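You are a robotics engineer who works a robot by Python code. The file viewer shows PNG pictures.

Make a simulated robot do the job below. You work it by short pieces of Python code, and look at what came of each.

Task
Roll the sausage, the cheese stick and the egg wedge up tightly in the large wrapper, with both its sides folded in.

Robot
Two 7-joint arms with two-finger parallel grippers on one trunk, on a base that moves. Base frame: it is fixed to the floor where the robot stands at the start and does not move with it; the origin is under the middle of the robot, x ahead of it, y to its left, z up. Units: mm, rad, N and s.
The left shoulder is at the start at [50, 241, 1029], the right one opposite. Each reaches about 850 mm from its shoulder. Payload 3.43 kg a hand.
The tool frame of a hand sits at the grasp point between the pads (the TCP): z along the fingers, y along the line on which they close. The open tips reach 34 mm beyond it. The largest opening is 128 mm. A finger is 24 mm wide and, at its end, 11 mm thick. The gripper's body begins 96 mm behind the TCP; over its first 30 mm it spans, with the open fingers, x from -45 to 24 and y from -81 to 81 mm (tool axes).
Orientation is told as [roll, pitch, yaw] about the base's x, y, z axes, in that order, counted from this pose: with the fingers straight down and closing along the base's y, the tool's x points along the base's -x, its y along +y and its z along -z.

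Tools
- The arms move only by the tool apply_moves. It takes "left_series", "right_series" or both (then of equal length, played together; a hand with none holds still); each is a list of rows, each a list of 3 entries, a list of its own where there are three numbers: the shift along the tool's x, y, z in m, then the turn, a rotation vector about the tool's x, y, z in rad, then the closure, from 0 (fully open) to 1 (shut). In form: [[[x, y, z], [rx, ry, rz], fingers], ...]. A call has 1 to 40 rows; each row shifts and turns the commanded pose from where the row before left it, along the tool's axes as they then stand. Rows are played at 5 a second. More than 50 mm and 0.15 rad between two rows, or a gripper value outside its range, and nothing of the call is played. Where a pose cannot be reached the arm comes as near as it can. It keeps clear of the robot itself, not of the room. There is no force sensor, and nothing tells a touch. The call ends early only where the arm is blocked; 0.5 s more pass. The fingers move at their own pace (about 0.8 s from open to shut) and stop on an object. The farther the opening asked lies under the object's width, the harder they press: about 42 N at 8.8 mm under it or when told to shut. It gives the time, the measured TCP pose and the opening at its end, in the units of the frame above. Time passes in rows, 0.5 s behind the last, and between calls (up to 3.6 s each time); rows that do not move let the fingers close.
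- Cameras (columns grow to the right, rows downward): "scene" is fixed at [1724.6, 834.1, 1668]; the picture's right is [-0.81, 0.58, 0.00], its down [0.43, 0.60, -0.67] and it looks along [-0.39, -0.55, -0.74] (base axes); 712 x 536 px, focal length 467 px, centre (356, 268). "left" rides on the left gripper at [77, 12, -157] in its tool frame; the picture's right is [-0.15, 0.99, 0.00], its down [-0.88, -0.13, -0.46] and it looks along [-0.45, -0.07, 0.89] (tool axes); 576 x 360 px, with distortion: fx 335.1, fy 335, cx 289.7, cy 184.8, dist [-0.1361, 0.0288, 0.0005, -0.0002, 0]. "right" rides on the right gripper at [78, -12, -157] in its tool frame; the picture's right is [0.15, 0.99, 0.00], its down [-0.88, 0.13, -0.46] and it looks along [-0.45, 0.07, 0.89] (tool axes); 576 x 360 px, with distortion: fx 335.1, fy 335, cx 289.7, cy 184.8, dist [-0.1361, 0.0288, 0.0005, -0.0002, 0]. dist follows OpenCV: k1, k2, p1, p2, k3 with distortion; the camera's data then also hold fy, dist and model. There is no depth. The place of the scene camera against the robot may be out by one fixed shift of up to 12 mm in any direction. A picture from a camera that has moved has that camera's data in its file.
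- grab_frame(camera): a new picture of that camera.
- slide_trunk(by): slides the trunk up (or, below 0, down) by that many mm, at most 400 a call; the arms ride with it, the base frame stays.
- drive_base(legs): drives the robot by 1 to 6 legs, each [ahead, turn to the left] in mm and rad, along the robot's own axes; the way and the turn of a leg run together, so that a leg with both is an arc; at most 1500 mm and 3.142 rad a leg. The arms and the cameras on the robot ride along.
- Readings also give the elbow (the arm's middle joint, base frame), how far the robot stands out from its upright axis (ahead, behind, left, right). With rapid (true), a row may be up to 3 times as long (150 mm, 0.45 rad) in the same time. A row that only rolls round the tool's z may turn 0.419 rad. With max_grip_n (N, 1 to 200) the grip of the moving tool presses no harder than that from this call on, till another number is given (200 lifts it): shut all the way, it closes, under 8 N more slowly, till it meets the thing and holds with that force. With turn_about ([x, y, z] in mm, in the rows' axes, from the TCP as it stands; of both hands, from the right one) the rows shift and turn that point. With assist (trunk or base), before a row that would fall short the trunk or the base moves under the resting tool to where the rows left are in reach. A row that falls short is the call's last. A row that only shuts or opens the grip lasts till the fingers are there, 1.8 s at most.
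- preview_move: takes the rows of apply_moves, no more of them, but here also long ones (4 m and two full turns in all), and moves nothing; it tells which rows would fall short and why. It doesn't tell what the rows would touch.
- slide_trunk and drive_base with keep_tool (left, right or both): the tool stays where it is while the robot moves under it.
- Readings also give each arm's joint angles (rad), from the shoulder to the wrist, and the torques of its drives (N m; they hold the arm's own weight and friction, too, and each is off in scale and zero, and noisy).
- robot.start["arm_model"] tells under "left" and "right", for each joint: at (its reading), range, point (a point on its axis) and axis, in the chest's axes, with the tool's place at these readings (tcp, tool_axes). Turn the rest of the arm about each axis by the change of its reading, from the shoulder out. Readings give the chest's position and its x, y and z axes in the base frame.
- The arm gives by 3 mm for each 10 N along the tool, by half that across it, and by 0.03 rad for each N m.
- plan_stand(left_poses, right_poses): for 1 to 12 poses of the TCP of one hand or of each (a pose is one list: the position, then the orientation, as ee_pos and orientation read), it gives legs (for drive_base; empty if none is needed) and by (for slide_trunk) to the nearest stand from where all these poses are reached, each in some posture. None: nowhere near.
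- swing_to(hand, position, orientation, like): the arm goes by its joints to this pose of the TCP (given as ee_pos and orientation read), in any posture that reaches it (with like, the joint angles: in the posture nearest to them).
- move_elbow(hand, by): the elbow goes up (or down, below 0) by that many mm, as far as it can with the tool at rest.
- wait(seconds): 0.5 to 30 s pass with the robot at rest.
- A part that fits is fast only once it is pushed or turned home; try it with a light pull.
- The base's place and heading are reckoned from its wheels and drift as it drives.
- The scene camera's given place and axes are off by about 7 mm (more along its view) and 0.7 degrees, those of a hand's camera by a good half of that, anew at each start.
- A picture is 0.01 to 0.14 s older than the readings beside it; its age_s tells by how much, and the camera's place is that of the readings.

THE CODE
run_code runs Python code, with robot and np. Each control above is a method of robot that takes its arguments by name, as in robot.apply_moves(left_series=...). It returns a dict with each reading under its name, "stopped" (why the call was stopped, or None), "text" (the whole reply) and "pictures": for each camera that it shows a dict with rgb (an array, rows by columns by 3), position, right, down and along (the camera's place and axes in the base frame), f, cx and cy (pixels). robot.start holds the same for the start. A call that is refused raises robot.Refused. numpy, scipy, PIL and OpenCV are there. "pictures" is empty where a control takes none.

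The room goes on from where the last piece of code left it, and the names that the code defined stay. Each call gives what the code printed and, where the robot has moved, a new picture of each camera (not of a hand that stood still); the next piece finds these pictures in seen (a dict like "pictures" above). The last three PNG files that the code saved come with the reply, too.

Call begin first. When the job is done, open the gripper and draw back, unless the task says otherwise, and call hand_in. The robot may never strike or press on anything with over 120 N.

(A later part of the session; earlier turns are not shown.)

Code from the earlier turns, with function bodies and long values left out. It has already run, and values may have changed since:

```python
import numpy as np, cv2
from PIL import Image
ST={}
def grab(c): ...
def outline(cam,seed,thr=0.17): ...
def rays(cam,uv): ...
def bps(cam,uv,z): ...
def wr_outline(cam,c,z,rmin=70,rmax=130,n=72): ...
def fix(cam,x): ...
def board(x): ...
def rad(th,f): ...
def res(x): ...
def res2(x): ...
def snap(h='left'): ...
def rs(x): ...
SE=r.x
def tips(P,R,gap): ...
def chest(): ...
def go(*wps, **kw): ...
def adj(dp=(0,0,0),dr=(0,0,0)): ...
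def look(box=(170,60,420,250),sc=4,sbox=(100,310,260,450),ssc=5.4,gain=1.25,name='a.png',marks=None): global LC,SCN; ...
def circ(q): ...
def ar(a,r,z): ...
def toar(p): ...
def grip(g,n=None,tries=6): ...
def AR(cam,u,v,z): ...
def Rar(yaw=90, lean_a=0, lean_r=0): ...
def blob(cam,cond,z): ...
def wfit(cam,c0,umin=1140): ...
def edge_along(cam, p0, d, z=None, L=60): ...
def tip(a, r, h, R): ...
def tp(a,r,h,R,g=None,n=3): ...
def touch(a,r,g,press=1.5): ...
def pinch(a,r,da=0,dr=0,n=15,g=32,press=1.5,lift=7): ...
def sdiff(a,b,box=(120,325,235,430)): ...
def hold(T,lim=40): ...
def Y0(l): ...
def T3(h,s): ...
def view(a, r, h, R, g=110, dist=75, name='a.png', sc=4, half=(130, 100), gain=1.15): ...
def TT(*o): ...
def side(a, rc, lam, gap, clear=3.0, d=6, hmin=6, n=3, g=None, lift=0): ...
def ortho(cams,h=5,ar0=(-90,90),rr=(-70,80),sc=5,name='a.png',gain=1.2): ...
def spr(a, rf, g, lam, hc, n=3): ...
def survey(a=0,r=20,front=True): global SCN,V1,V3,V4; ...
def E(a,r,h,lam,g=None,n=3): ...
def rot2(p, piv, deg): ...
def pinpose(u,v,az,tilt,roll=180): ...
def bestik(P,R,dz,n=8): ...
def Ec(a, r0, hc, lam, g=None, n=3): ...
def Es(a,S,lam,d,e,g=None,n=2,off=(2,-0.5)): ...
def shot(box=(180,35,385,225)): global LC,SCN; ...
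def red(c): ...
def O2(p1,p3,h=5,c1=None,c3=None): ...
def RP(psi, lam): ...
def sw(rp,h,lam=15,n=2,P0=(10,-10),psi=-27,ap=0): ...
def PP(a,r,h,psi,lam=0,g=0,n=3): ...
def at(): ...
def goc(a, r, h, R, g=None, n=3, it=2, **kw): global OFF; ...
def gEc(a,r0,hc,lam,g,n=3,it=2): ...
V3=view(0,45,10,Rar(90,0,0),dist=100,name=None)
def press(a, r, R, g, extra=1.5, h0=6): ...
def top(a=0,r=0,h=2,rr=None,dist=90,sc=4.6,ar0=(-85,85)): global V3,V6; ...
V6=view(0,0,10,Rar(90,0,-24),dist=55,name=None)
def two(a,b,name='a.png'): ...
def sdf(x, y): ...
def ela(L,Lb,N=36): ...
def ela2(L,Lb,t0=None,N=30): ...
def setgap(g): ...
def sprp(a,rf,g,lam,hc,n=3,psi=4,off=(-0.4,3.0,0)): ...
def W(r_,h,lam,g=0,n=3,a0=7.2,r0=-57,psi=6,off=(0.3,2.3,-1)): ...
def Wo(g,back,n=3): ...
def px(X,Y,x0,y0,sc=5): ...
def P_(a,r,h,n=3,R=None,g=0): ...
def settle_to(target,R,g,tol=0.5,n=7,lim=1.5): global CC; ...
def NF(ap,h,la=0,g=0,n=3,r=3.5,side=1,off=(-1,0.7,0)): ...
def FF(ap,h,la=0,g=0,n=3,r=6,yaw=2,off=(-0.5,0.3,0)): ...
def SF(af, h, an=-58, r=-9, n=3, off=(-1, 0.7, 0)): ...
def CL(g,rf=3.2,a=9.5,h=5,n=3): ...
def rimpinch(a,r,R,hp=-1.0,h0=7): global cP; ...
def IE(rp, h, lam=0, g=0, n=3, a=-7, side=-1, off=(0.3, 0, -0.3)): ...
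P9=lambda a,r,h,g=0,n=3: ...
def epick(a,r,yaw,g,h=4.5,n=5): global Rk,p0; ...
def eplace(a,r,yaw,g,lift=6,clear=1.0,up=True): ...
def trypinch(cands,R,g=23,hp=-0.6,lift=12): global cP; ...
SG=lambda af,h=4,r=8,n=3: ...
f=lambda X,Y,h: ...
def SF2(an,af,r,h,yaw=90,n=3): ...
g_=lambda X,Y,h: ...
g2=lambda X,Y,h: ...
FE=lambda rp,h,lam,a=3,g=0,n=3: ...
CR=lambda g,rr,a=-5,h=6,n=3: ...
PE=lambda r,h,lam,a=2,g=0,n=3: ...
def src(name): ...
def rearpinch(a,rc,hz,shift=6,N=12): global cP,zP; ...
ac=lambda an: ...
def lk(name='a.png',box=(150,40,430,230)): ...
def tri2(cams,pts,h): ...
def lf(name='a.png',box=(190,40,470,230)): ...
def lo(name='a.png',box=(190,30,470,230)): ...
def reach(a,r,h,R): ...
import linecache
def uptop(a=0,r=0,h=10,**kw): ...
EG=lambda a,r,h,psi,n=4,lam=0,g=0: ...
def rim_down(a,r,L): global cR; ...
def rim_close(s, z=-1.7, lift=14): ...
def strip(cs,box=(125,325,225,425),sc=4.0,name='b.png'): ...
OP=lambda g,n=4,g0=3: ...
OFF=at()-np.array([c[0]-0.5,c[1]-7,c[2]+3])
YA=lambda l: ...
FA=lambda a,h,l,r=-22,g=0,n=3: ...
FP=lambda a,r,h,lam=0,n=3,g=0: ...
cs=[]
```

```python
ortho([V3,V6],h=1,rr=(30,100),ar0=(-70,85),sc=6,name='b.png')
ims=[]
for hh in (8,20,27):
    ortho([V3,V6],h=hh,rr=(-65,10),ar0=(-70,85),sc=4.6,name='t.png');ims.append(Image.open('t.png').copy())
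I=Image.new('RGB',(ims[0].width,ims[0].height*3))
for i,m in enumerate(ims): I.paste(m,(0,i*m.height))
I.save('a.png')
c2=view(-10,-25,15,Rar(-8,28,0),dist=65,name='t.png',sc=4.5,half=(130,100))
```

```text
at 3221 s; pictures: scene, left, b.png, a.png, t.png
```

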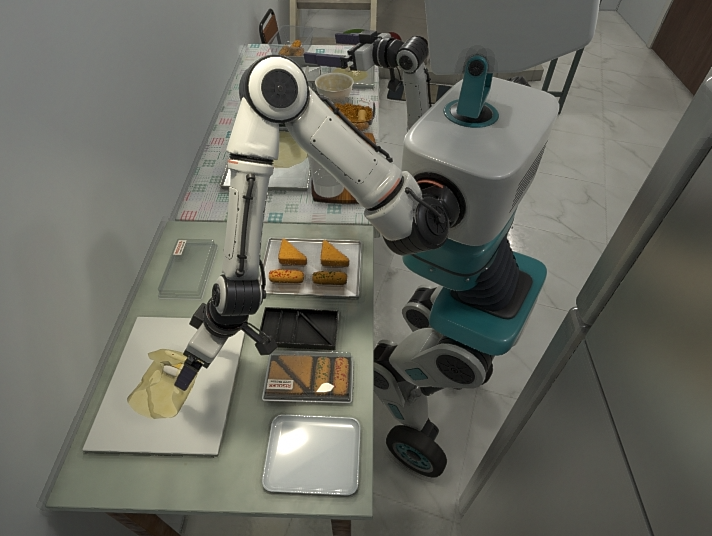

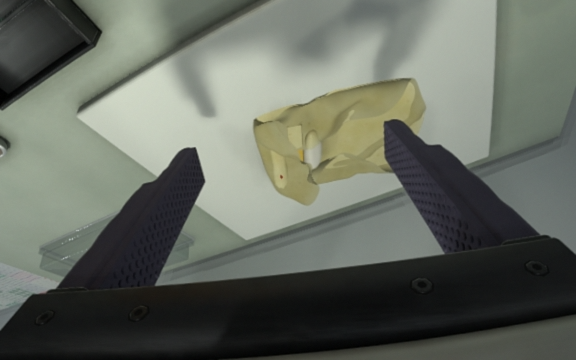

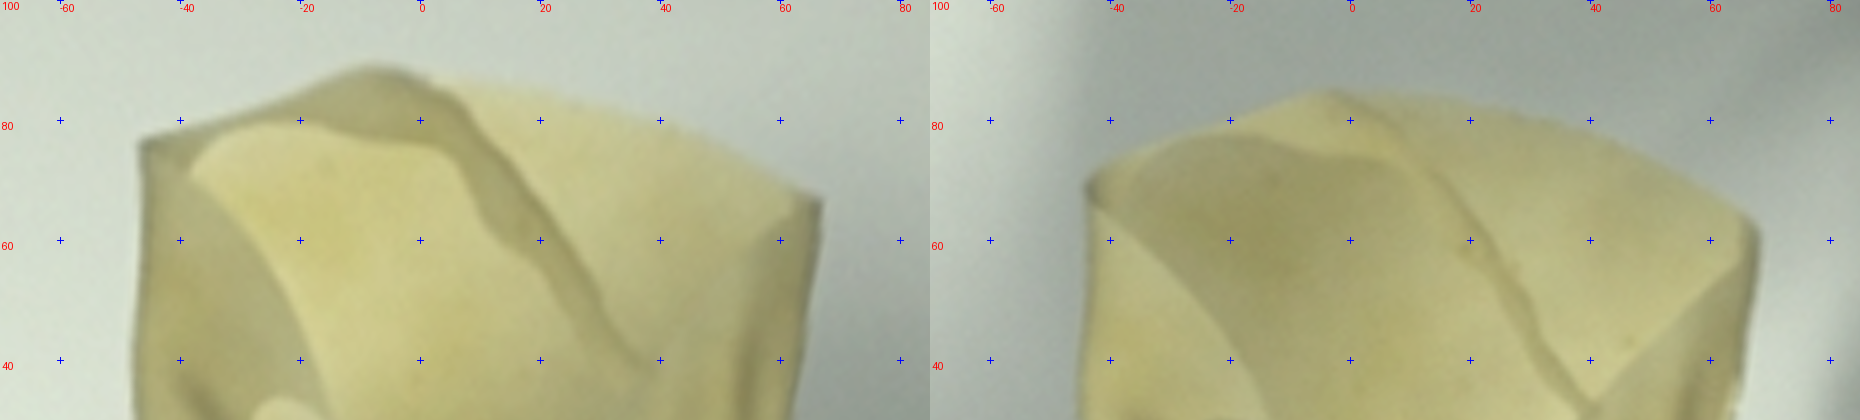

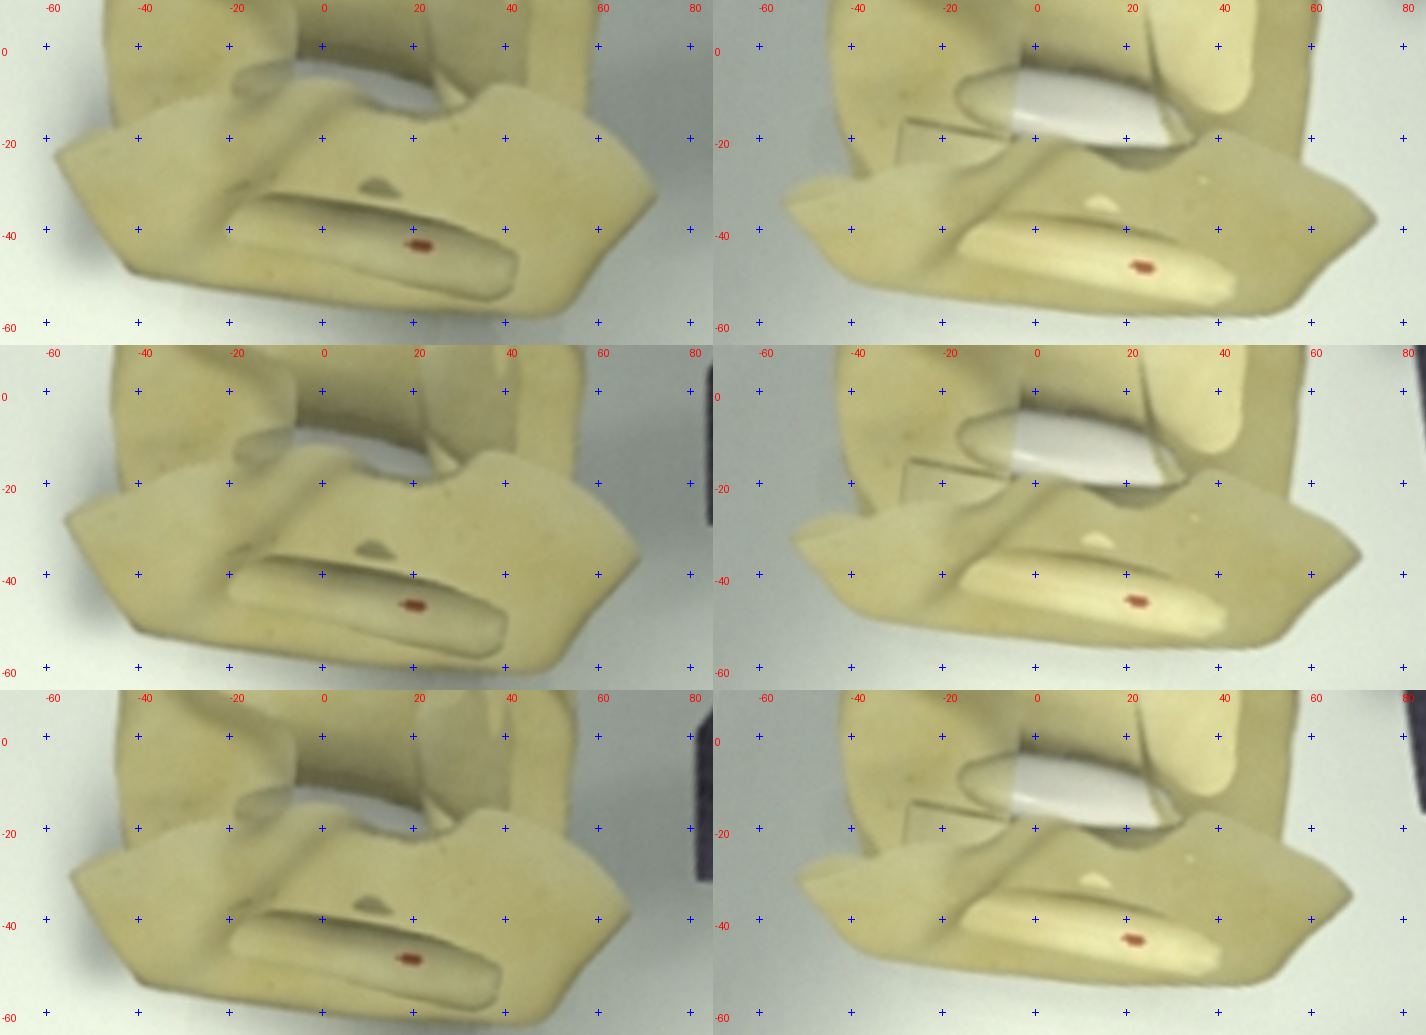

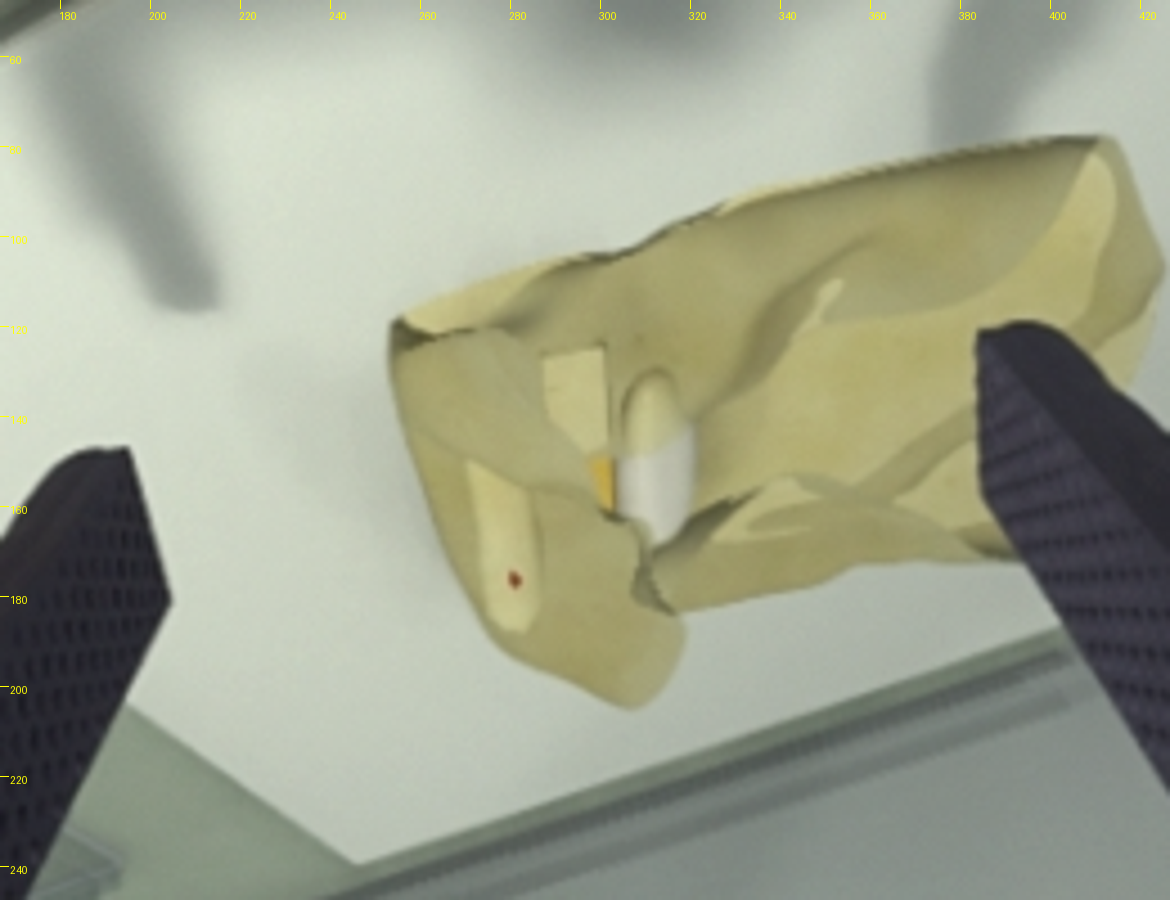

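```python
PSI=-8.0;O=np.array([7.0,-12.5])
def q2r(ap,rp):
    t=np.radians(PSI);return O+np.array([ap*np.cos(t)-rp*np.sin(t),ap*np.sin(t)+rp*np.cos(t)])
def atq():
    p=at();t=np.radians(PSI);d=p[:2]-O
    return np.round([d[0]*np.cos(t)+d[1]*np.sin(t),-d[0]*np.sin(t)+d[1]*np.cos(t),p[2]],1)
def Q(ap,rp,h,lam=0,g=0,n=3):
    x=q2r(ap,rp);return tp(x[0]-OFF[0],x[1]-OFF[1],h-OFF[2],RP(PSI,lam),g,n)
def gq(ap,rp,h,lam=0,g=None,**kw):
    x=q2r(ap,rp);goc(x[0],x[1],h,RP(PSI,lam),g,**kw);print(' q',atq())
go(tp(5,-50,85,RP(PSI,0),0,6),quiet=True,max_grip_n=200,astep=0.12);setgap(0)
print(ST['left_elbow'])
gq(3,-36,40,0,0,n=4,it=2)
gq(3,-36,26,0,0,n=4,it=1)
gq(3,-36,20,0,0,n=4,it=1)
look(box=(200,60,450,270))
```

```text
gap set 0.0
[1436.7, 177.6, 1250.8]
at [  5.5 -48.3  39.5] off [-0.2 -0.4 -1.6] gap 0.0
 q [  3.5 -35.7  39.5]
at [  4.2 -49.2  25.2] off [-1.  -1.1 -2.4] gap 0.0
 q [  2.3 -36.7  25.2]
at [  5.8 -47.9  20.8] off [-0.1 -0.4 -1.6] gap 0.0
 q [  3.7 -35.2  20.8]
at 3226 s; pictures: scene, left, a.png
```

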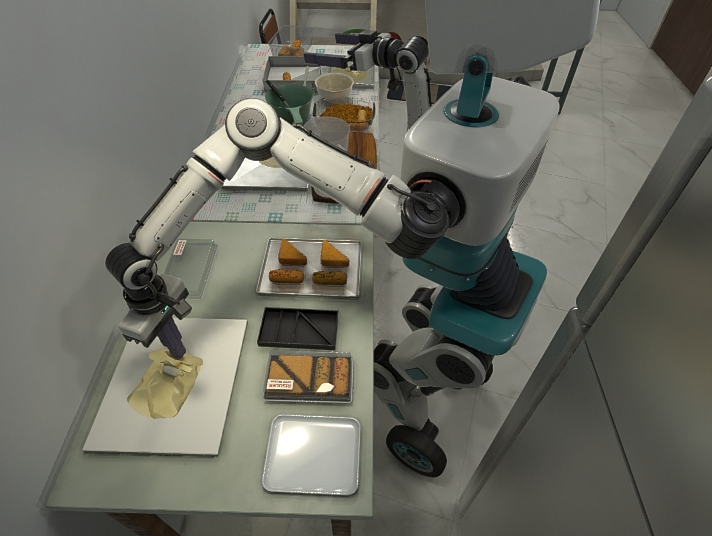

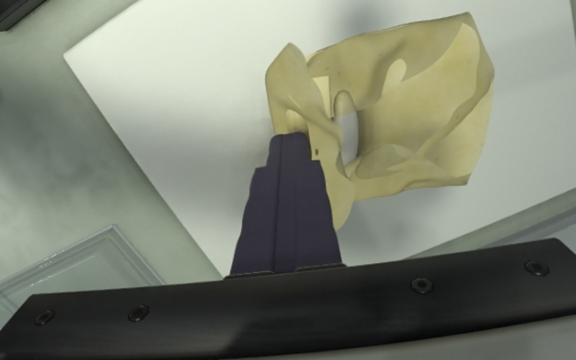

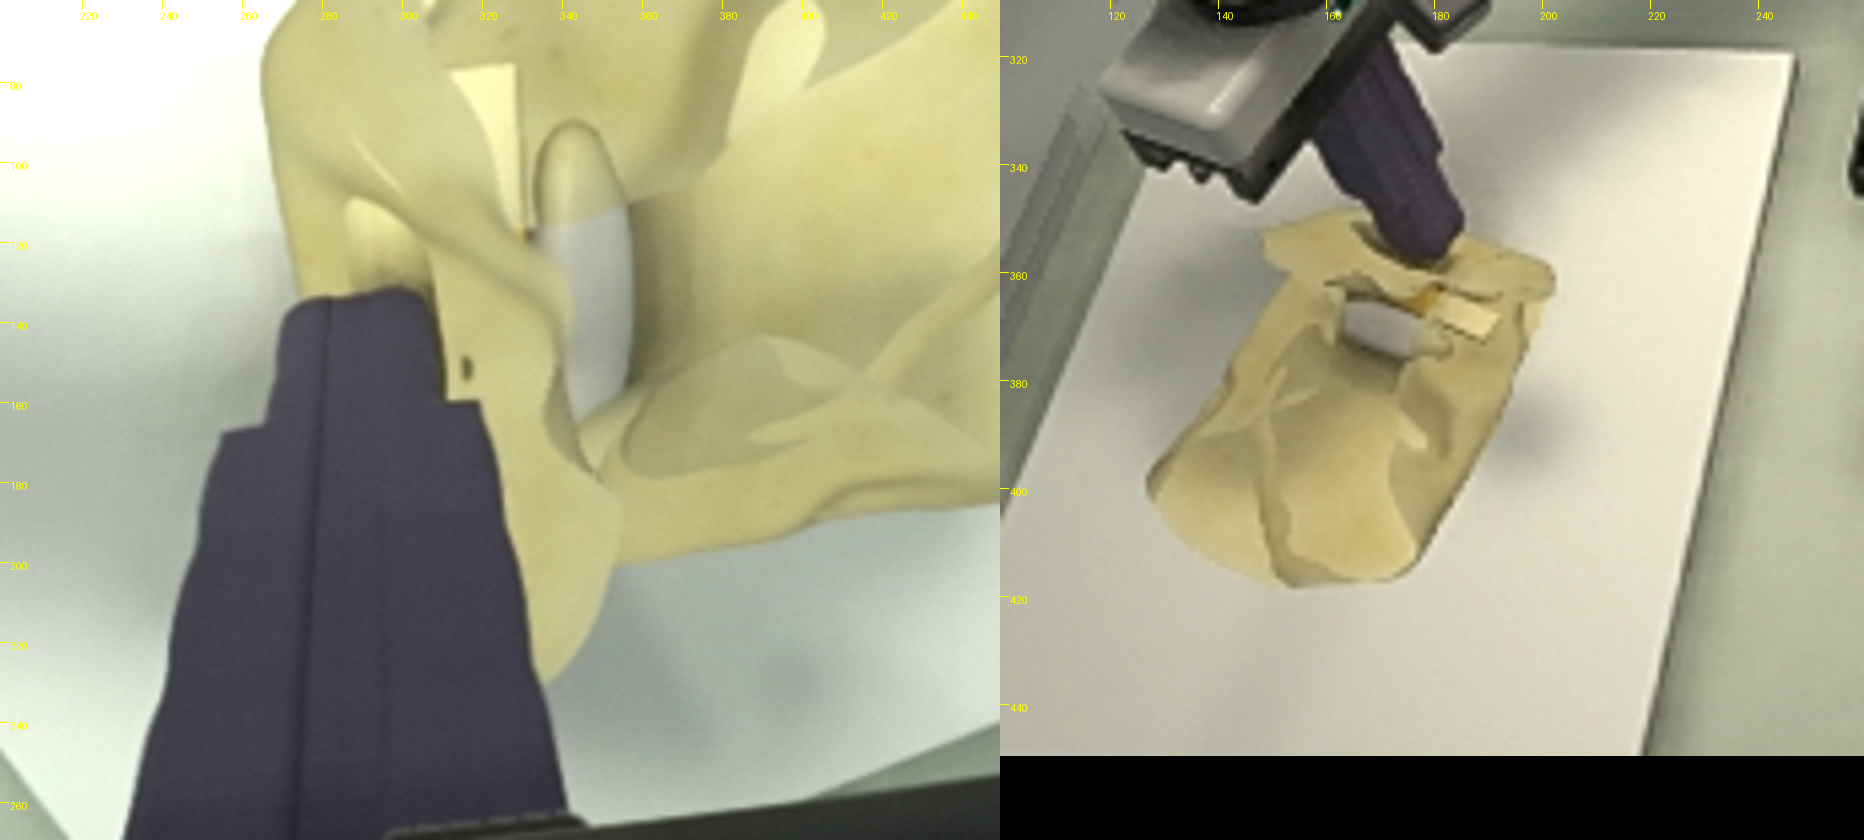

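```python
cs=[];ls=[]
def both():
    cs.append(fix(grab('scene'),SE));ls.append(snap())
def strip2(box=(230,30,400,200),sc=2.6,name='a.png'):
    strip(ls,box=box,sc=sc,name=name);strip(cs,box=(120,330,220,430),name='b.png')
for h_ in (18,16.5,15,14):
    go(Q(3,-36,h_,0,0,2),quiet=True);print(h_,atq())
both()
for r_ in (-32,-28,-24):
    go(Q(3,r_,14,0,0,4),quiet=True);print(r_,atq());both()
strip2()
```

```text
18 [  4.  -35.9  18. ]
16.5 [  2.1 -36.4  16.7]
15 [  3.3 -35.7  16.5]
14 [  3.5 -35.5  16. ]
-32 [  3.4 -32.7  14.7]
-28 [  2.6 -28.6  15.7]
-24 [  4.6 -25.4  15.4]
at 3233 s; pictures: scene, left, a.png, b.png
```

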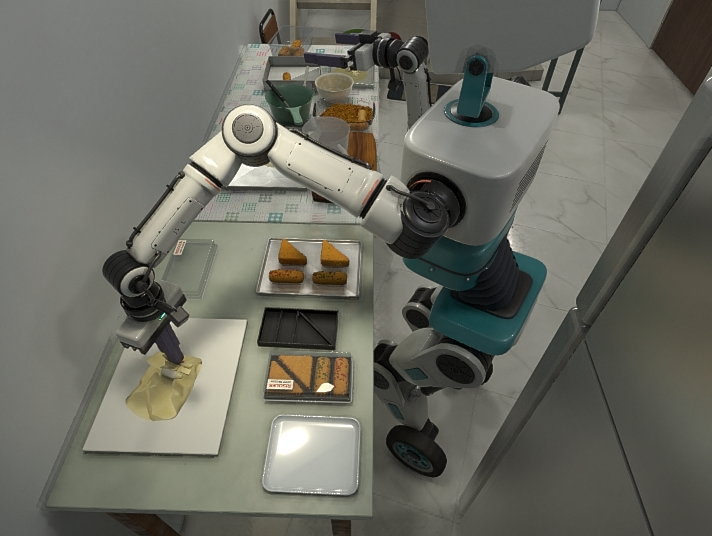

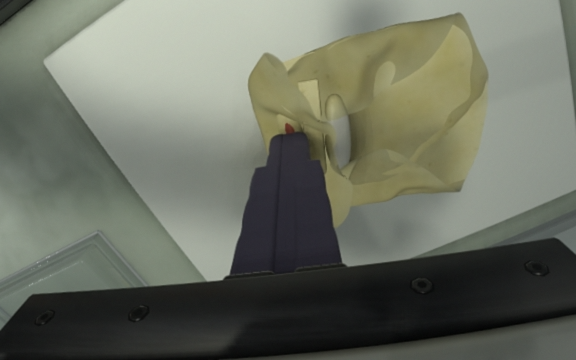

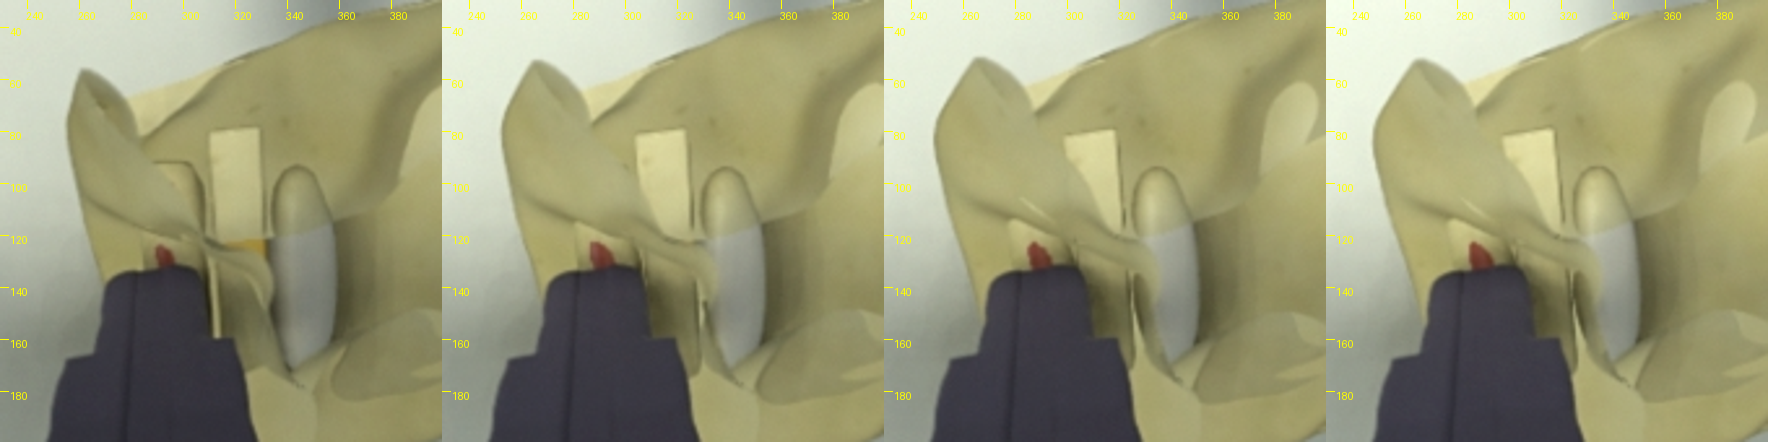

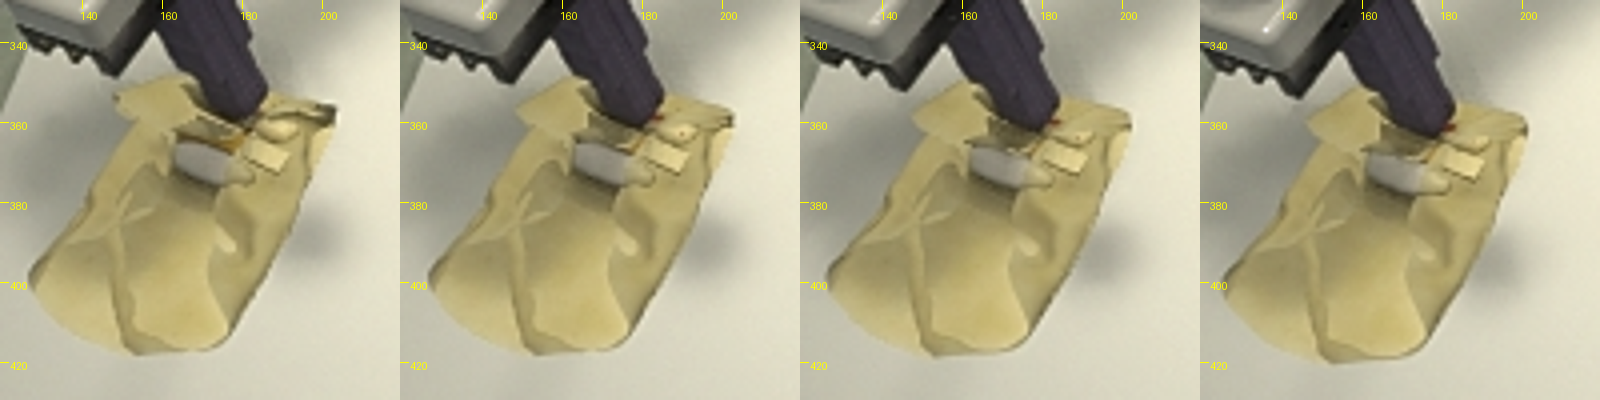

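```python
cs=[];ls=[]
for h_ in (18,24,40):
    go(Q(3,-24,h_,0,0,4),quiet=True);both()
strip2()
uptop(5,-10,h=12,rr=(-85,100),sc=4.6)
```

```text
at 3242 s; pictures: scene, left, b.png, a.png
```

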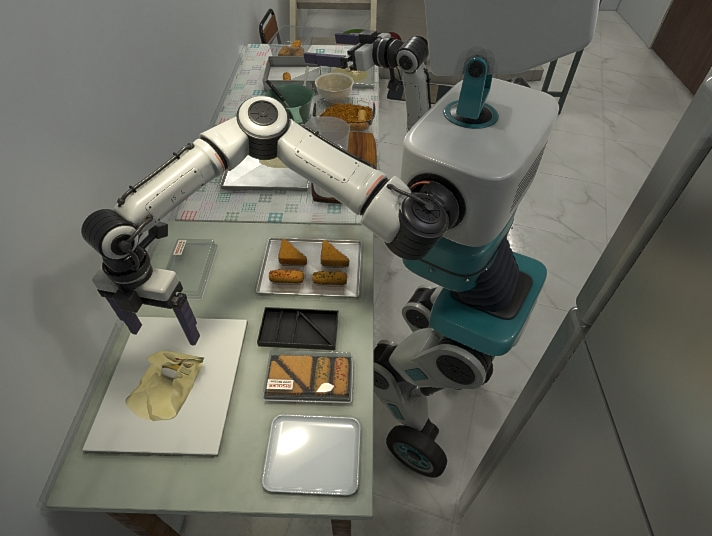

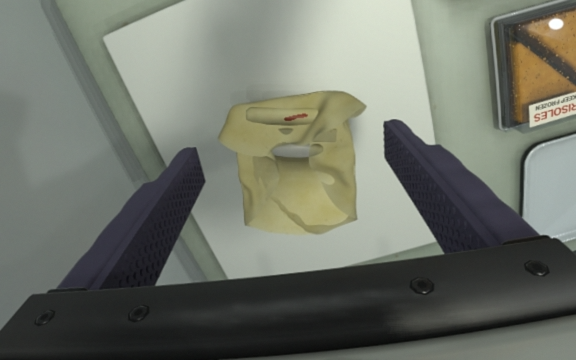

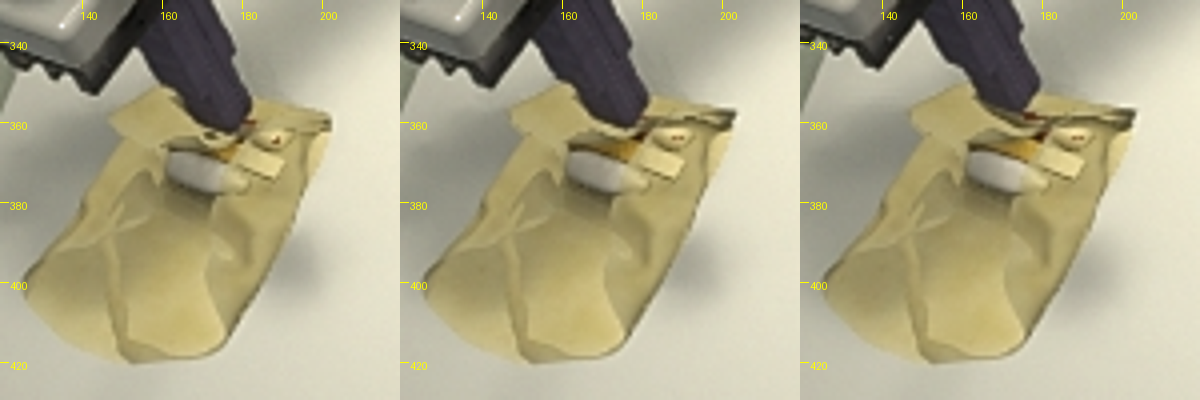

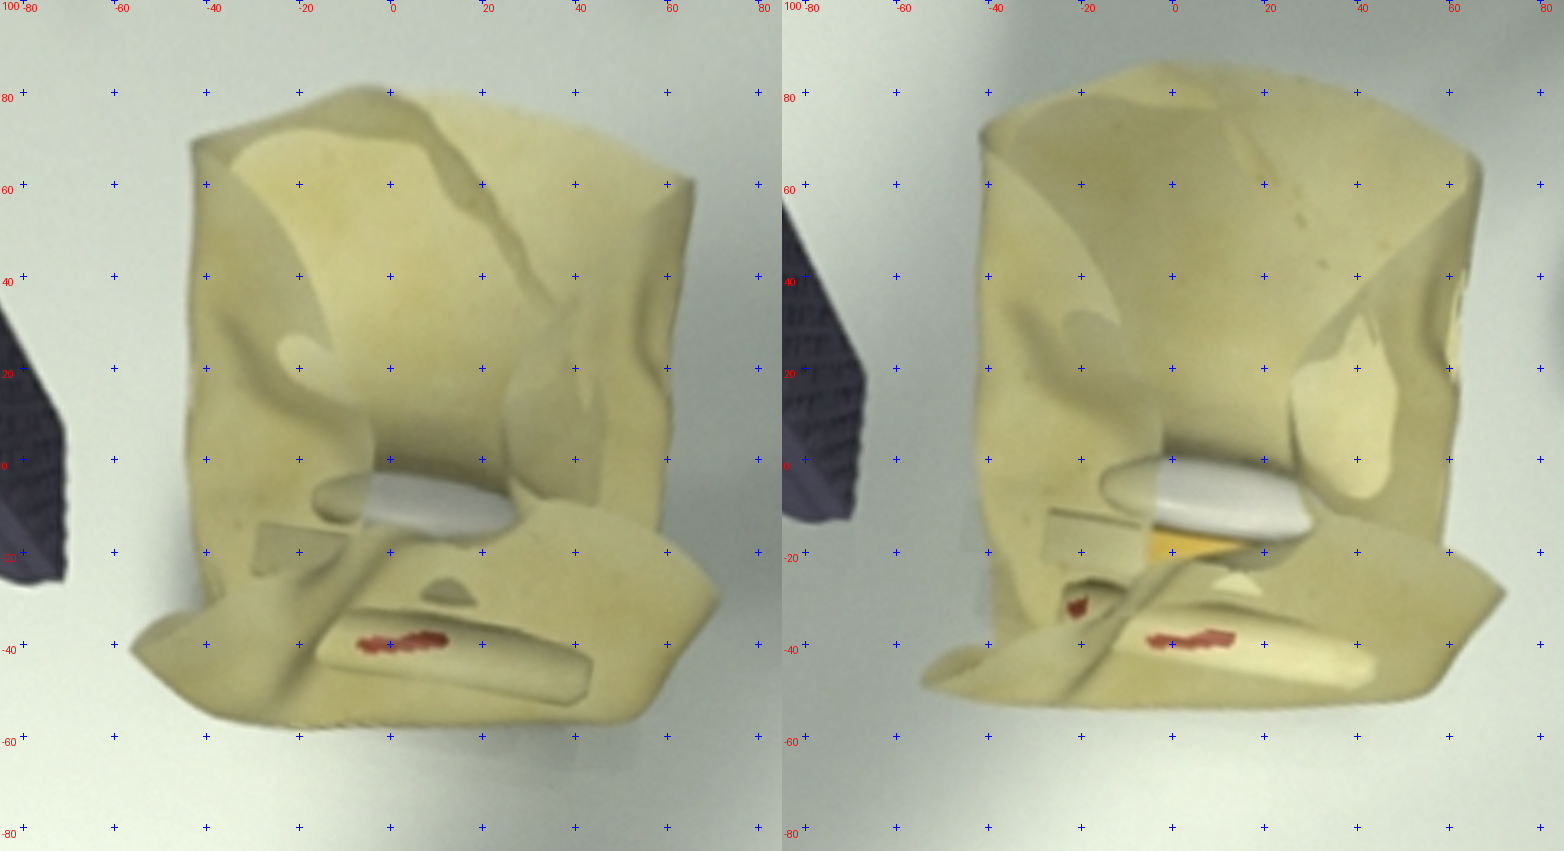

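```python
O=np.array([7.3,-7.5])
go(tp(10,5,85,RP(PSI,0),0,6),quiet=True,max_grip_n=200,astep=0.12);setgap(0)
gq(4,12,40,0,0,n=4,it=1)
gq(4,12,19,0,0,n=4,it=2)
cs=[];ls=[]
for r_,h_ in [(-5,19.5),(-20,21),(-36,21),(-52,18)]:
    go(Q(4,r_,h_,0,0,5),quiet=True);print(atq());both()
strip2(box=(190,30,400,200),sc=2.2)
```

```text
gap set 0.0
at [14.2  3.5 41.1] off [ 1.1 -0.7 -0.5] gap 0.0
 q [ 5.3 11.9 41.1]
at [12.5  2.6 19.4] off [-0.  -1.5  0.2] gap 0.0
 q [ 3.7 10.7 19.4]
[ 5.5 -3.6 18.6]
[  5.1 -19.1  21. ]
[  4.4 -34.3  20. ]
[  4.6 -50.6  18. ]
at 3255 s; pictures: scene, left, a.png, b.png
```

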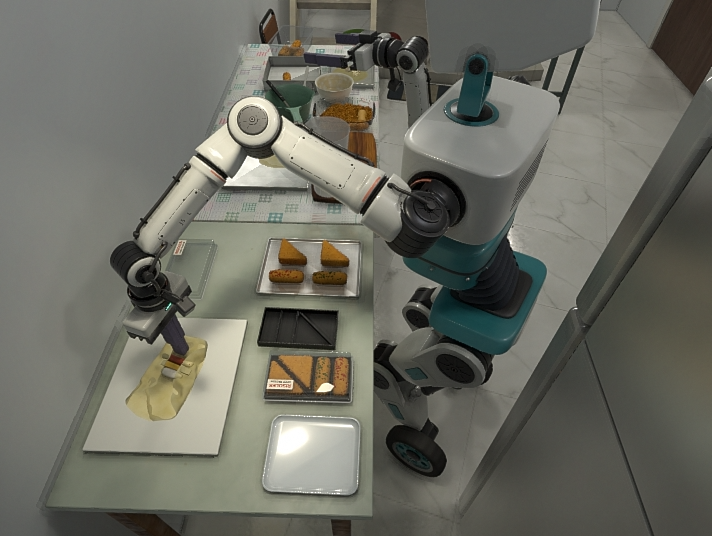

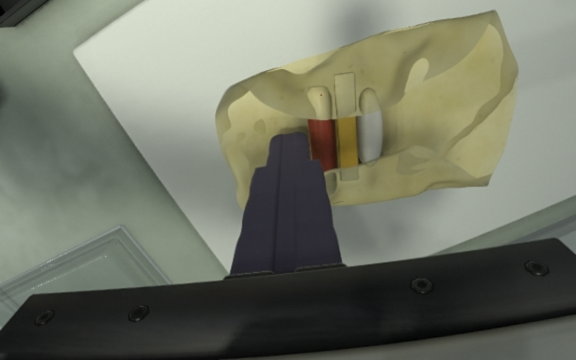

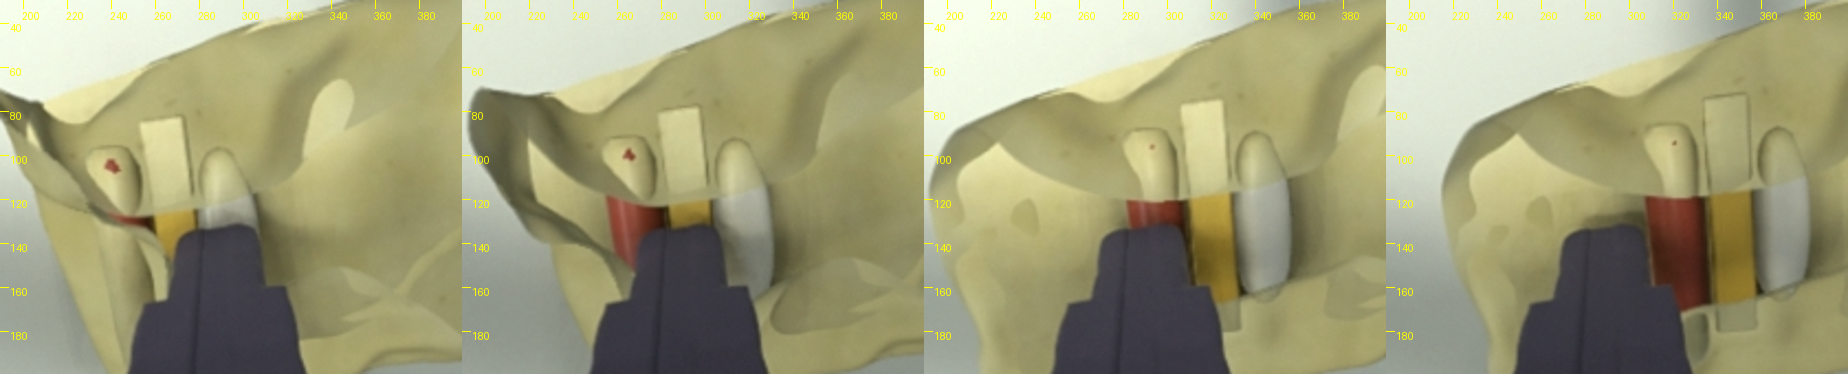

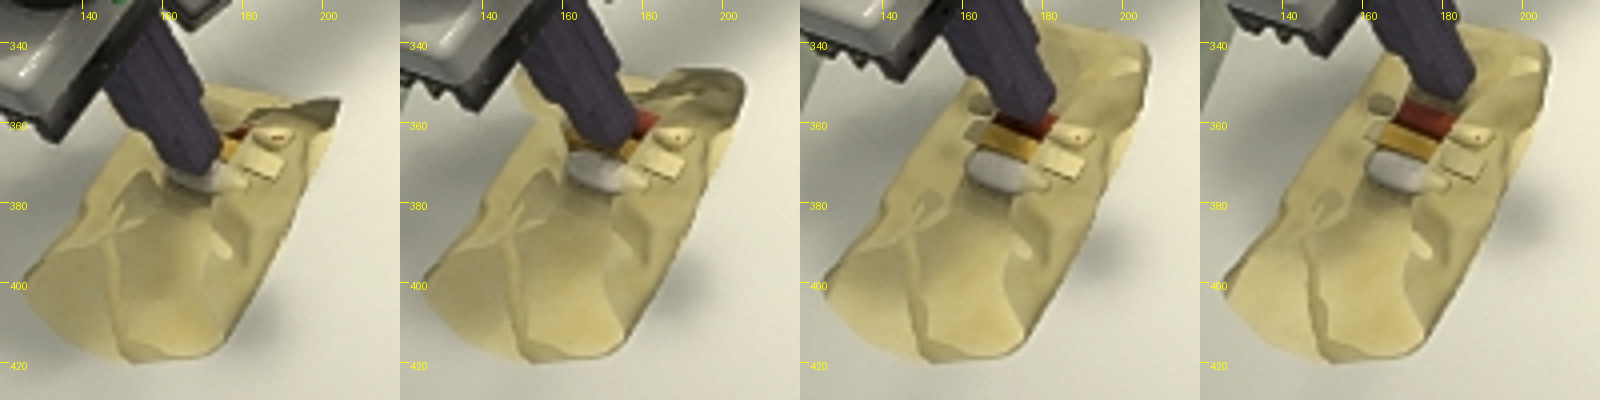

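```python
uptop(5,-10,h=7,rr=(-115,100),sc=4.4)
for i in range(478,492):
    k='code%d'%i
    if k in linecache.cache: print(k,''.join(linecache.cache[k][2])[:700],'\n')
```

```text
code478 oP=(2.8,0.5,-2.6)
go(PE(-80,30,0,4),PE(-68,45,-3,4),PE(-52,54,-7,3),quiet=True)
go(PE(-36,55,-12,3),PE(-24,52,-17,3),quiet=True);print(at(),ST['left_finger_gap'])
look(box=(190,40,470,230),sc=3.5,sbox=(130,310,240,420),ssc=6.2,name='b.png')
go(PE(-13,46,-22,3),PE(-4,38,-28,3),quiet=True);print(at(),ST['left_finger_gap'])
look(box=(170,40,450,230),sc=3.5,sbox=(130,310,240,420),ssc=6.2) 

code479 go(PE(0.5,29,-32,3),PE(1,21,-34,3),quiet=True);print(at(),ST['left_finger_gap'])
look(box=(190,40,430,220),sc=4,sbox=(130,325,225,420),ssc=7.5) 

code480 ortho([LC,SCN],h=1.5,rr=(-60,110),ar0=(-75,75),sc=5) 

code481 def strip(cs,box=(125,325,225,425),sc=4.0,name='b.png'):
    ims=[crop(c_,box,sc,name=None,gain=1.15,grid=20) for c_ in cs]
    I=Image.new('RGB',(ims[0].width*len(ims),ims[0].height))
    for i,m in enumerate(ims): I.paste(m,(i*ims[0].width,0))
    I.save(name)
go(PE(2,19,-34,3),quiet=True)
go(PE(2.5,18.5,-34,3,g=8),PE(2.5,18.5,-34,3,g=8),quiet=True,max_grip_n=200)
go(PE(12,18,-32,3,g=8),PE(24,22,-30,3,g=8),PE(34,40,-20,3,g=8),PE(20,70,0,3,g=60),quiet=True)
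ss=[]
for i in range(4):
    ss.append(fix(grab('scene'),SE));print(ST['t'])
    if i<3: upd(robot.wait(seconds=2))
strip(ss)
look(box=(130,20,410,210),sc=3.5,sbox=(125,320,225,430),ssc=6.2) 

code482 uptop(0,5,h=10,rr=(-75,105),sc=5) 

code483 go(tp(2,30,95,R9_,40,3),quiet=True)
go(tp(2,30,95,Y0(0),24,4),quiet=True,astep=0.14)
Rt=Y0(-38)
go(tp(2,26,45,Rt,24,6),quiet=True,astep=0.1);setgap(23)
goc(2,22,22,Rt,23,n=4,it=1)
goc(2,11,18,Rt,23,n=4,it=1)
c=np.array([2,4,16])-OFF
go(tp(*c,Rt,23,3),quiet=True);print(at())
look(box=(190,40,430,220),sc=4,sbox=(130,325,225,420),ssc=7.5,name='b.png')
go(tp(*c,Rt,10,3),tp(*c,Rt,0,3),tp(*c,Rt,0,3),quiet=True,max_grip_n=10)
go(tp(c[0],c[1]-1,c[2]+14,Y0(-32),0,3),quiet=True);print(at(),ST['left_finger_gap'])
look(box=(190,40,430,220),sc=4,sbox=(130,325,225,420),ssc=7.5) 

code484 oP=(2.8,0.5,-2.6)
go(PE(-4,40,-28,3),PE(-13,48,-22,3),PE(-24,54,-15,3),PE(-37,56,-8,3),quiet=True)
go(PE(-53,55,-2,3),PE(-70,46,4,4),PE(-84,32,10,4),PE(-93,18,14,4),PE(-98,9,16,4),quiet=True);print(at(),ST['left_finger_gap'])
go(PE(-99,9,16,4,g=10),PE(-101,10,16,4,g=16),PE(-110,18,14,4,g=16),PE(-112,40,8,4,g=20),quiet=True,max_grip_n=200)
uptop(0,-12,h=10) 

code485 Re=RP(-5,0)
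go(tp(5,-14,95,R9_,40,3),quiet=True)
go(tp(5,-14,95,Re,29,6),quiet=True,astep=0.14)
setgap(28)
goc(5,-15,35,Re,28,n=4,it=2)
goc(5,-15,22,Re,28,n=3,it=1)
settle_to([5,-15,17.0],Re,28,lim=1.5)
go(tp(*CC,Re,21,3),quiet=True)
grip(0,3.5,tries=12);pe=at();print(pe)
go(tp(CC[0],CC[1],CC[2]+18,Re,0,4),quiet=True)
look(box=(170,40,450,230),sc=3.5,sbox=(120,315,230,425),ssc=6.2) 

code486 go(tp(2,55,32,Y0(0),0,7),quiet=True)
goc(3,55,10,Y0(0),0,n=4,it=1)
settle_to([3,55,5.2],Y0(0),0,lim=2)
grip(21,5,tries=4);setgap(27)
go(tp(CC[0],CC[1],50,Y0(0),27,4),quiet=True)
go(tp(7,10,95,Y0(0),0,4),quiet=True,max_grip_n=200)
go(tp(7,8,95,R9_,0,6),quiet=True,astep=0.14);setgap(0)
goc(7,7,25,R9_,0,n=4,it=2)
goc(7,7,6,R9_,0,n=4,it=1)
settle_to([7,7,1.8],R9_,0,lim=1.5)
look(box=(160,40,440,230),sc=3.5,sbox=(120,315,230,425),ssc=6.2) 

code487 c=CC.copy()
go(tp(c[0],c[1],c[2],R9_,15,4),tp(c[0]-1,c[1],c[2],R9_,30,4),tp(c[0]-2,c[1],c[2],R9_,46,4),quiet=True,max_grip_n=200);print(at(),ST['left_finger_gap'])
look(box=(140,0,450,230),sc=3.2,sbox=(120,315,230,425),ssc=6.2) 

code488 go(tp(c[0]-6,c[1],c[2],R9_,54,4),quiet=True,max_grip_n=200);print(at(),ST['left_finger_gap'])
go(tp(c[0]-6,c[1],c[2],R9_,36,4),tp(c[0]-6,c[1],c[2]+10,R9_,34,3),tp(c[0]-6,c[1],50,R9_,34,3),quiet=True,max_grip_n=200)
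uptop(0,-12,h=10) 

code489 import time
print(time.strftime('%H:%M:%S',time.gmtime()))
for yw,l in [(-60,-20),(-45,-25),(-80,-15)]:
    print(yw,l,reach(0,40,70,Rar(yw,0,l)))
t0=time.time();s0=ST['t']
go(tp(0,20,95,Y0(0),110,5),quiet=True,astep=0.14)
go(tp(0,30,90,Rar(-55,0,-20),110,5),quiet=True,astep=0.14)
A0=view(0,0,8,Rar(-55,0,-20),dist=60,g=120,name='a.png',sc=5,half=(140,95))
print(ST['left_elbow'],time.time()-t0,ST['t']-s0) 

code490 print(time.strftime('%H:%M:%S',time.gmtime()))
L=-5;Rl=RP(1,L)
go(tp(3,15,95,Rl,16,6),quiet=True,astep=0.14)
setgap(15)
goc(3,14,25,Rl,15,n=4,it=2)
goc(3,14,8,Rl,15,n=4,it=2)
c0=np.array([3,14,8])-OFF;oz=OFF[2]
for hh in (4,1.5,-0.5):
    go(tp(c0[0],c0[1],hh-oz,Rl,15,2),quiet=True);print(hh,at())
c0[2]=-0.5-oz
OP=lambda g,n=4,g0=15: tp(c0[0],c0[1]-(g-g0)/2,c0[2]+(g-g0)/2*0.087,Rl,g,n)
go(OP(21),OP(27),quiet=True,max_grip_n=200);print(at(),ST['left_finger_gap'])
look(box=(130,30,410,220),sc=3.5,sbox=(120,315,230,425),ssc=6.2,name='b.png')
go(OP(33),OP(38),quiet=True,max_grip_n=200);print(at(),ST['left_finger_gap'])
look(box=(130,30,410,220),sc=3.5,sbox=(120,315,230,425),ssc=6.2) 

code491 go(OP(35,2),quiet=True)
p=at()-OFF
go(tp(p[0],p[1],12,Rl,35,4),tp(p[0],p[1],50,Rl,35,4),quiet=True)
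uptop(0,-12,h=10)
at 3261 s; pictures: scene, left, a.png
```

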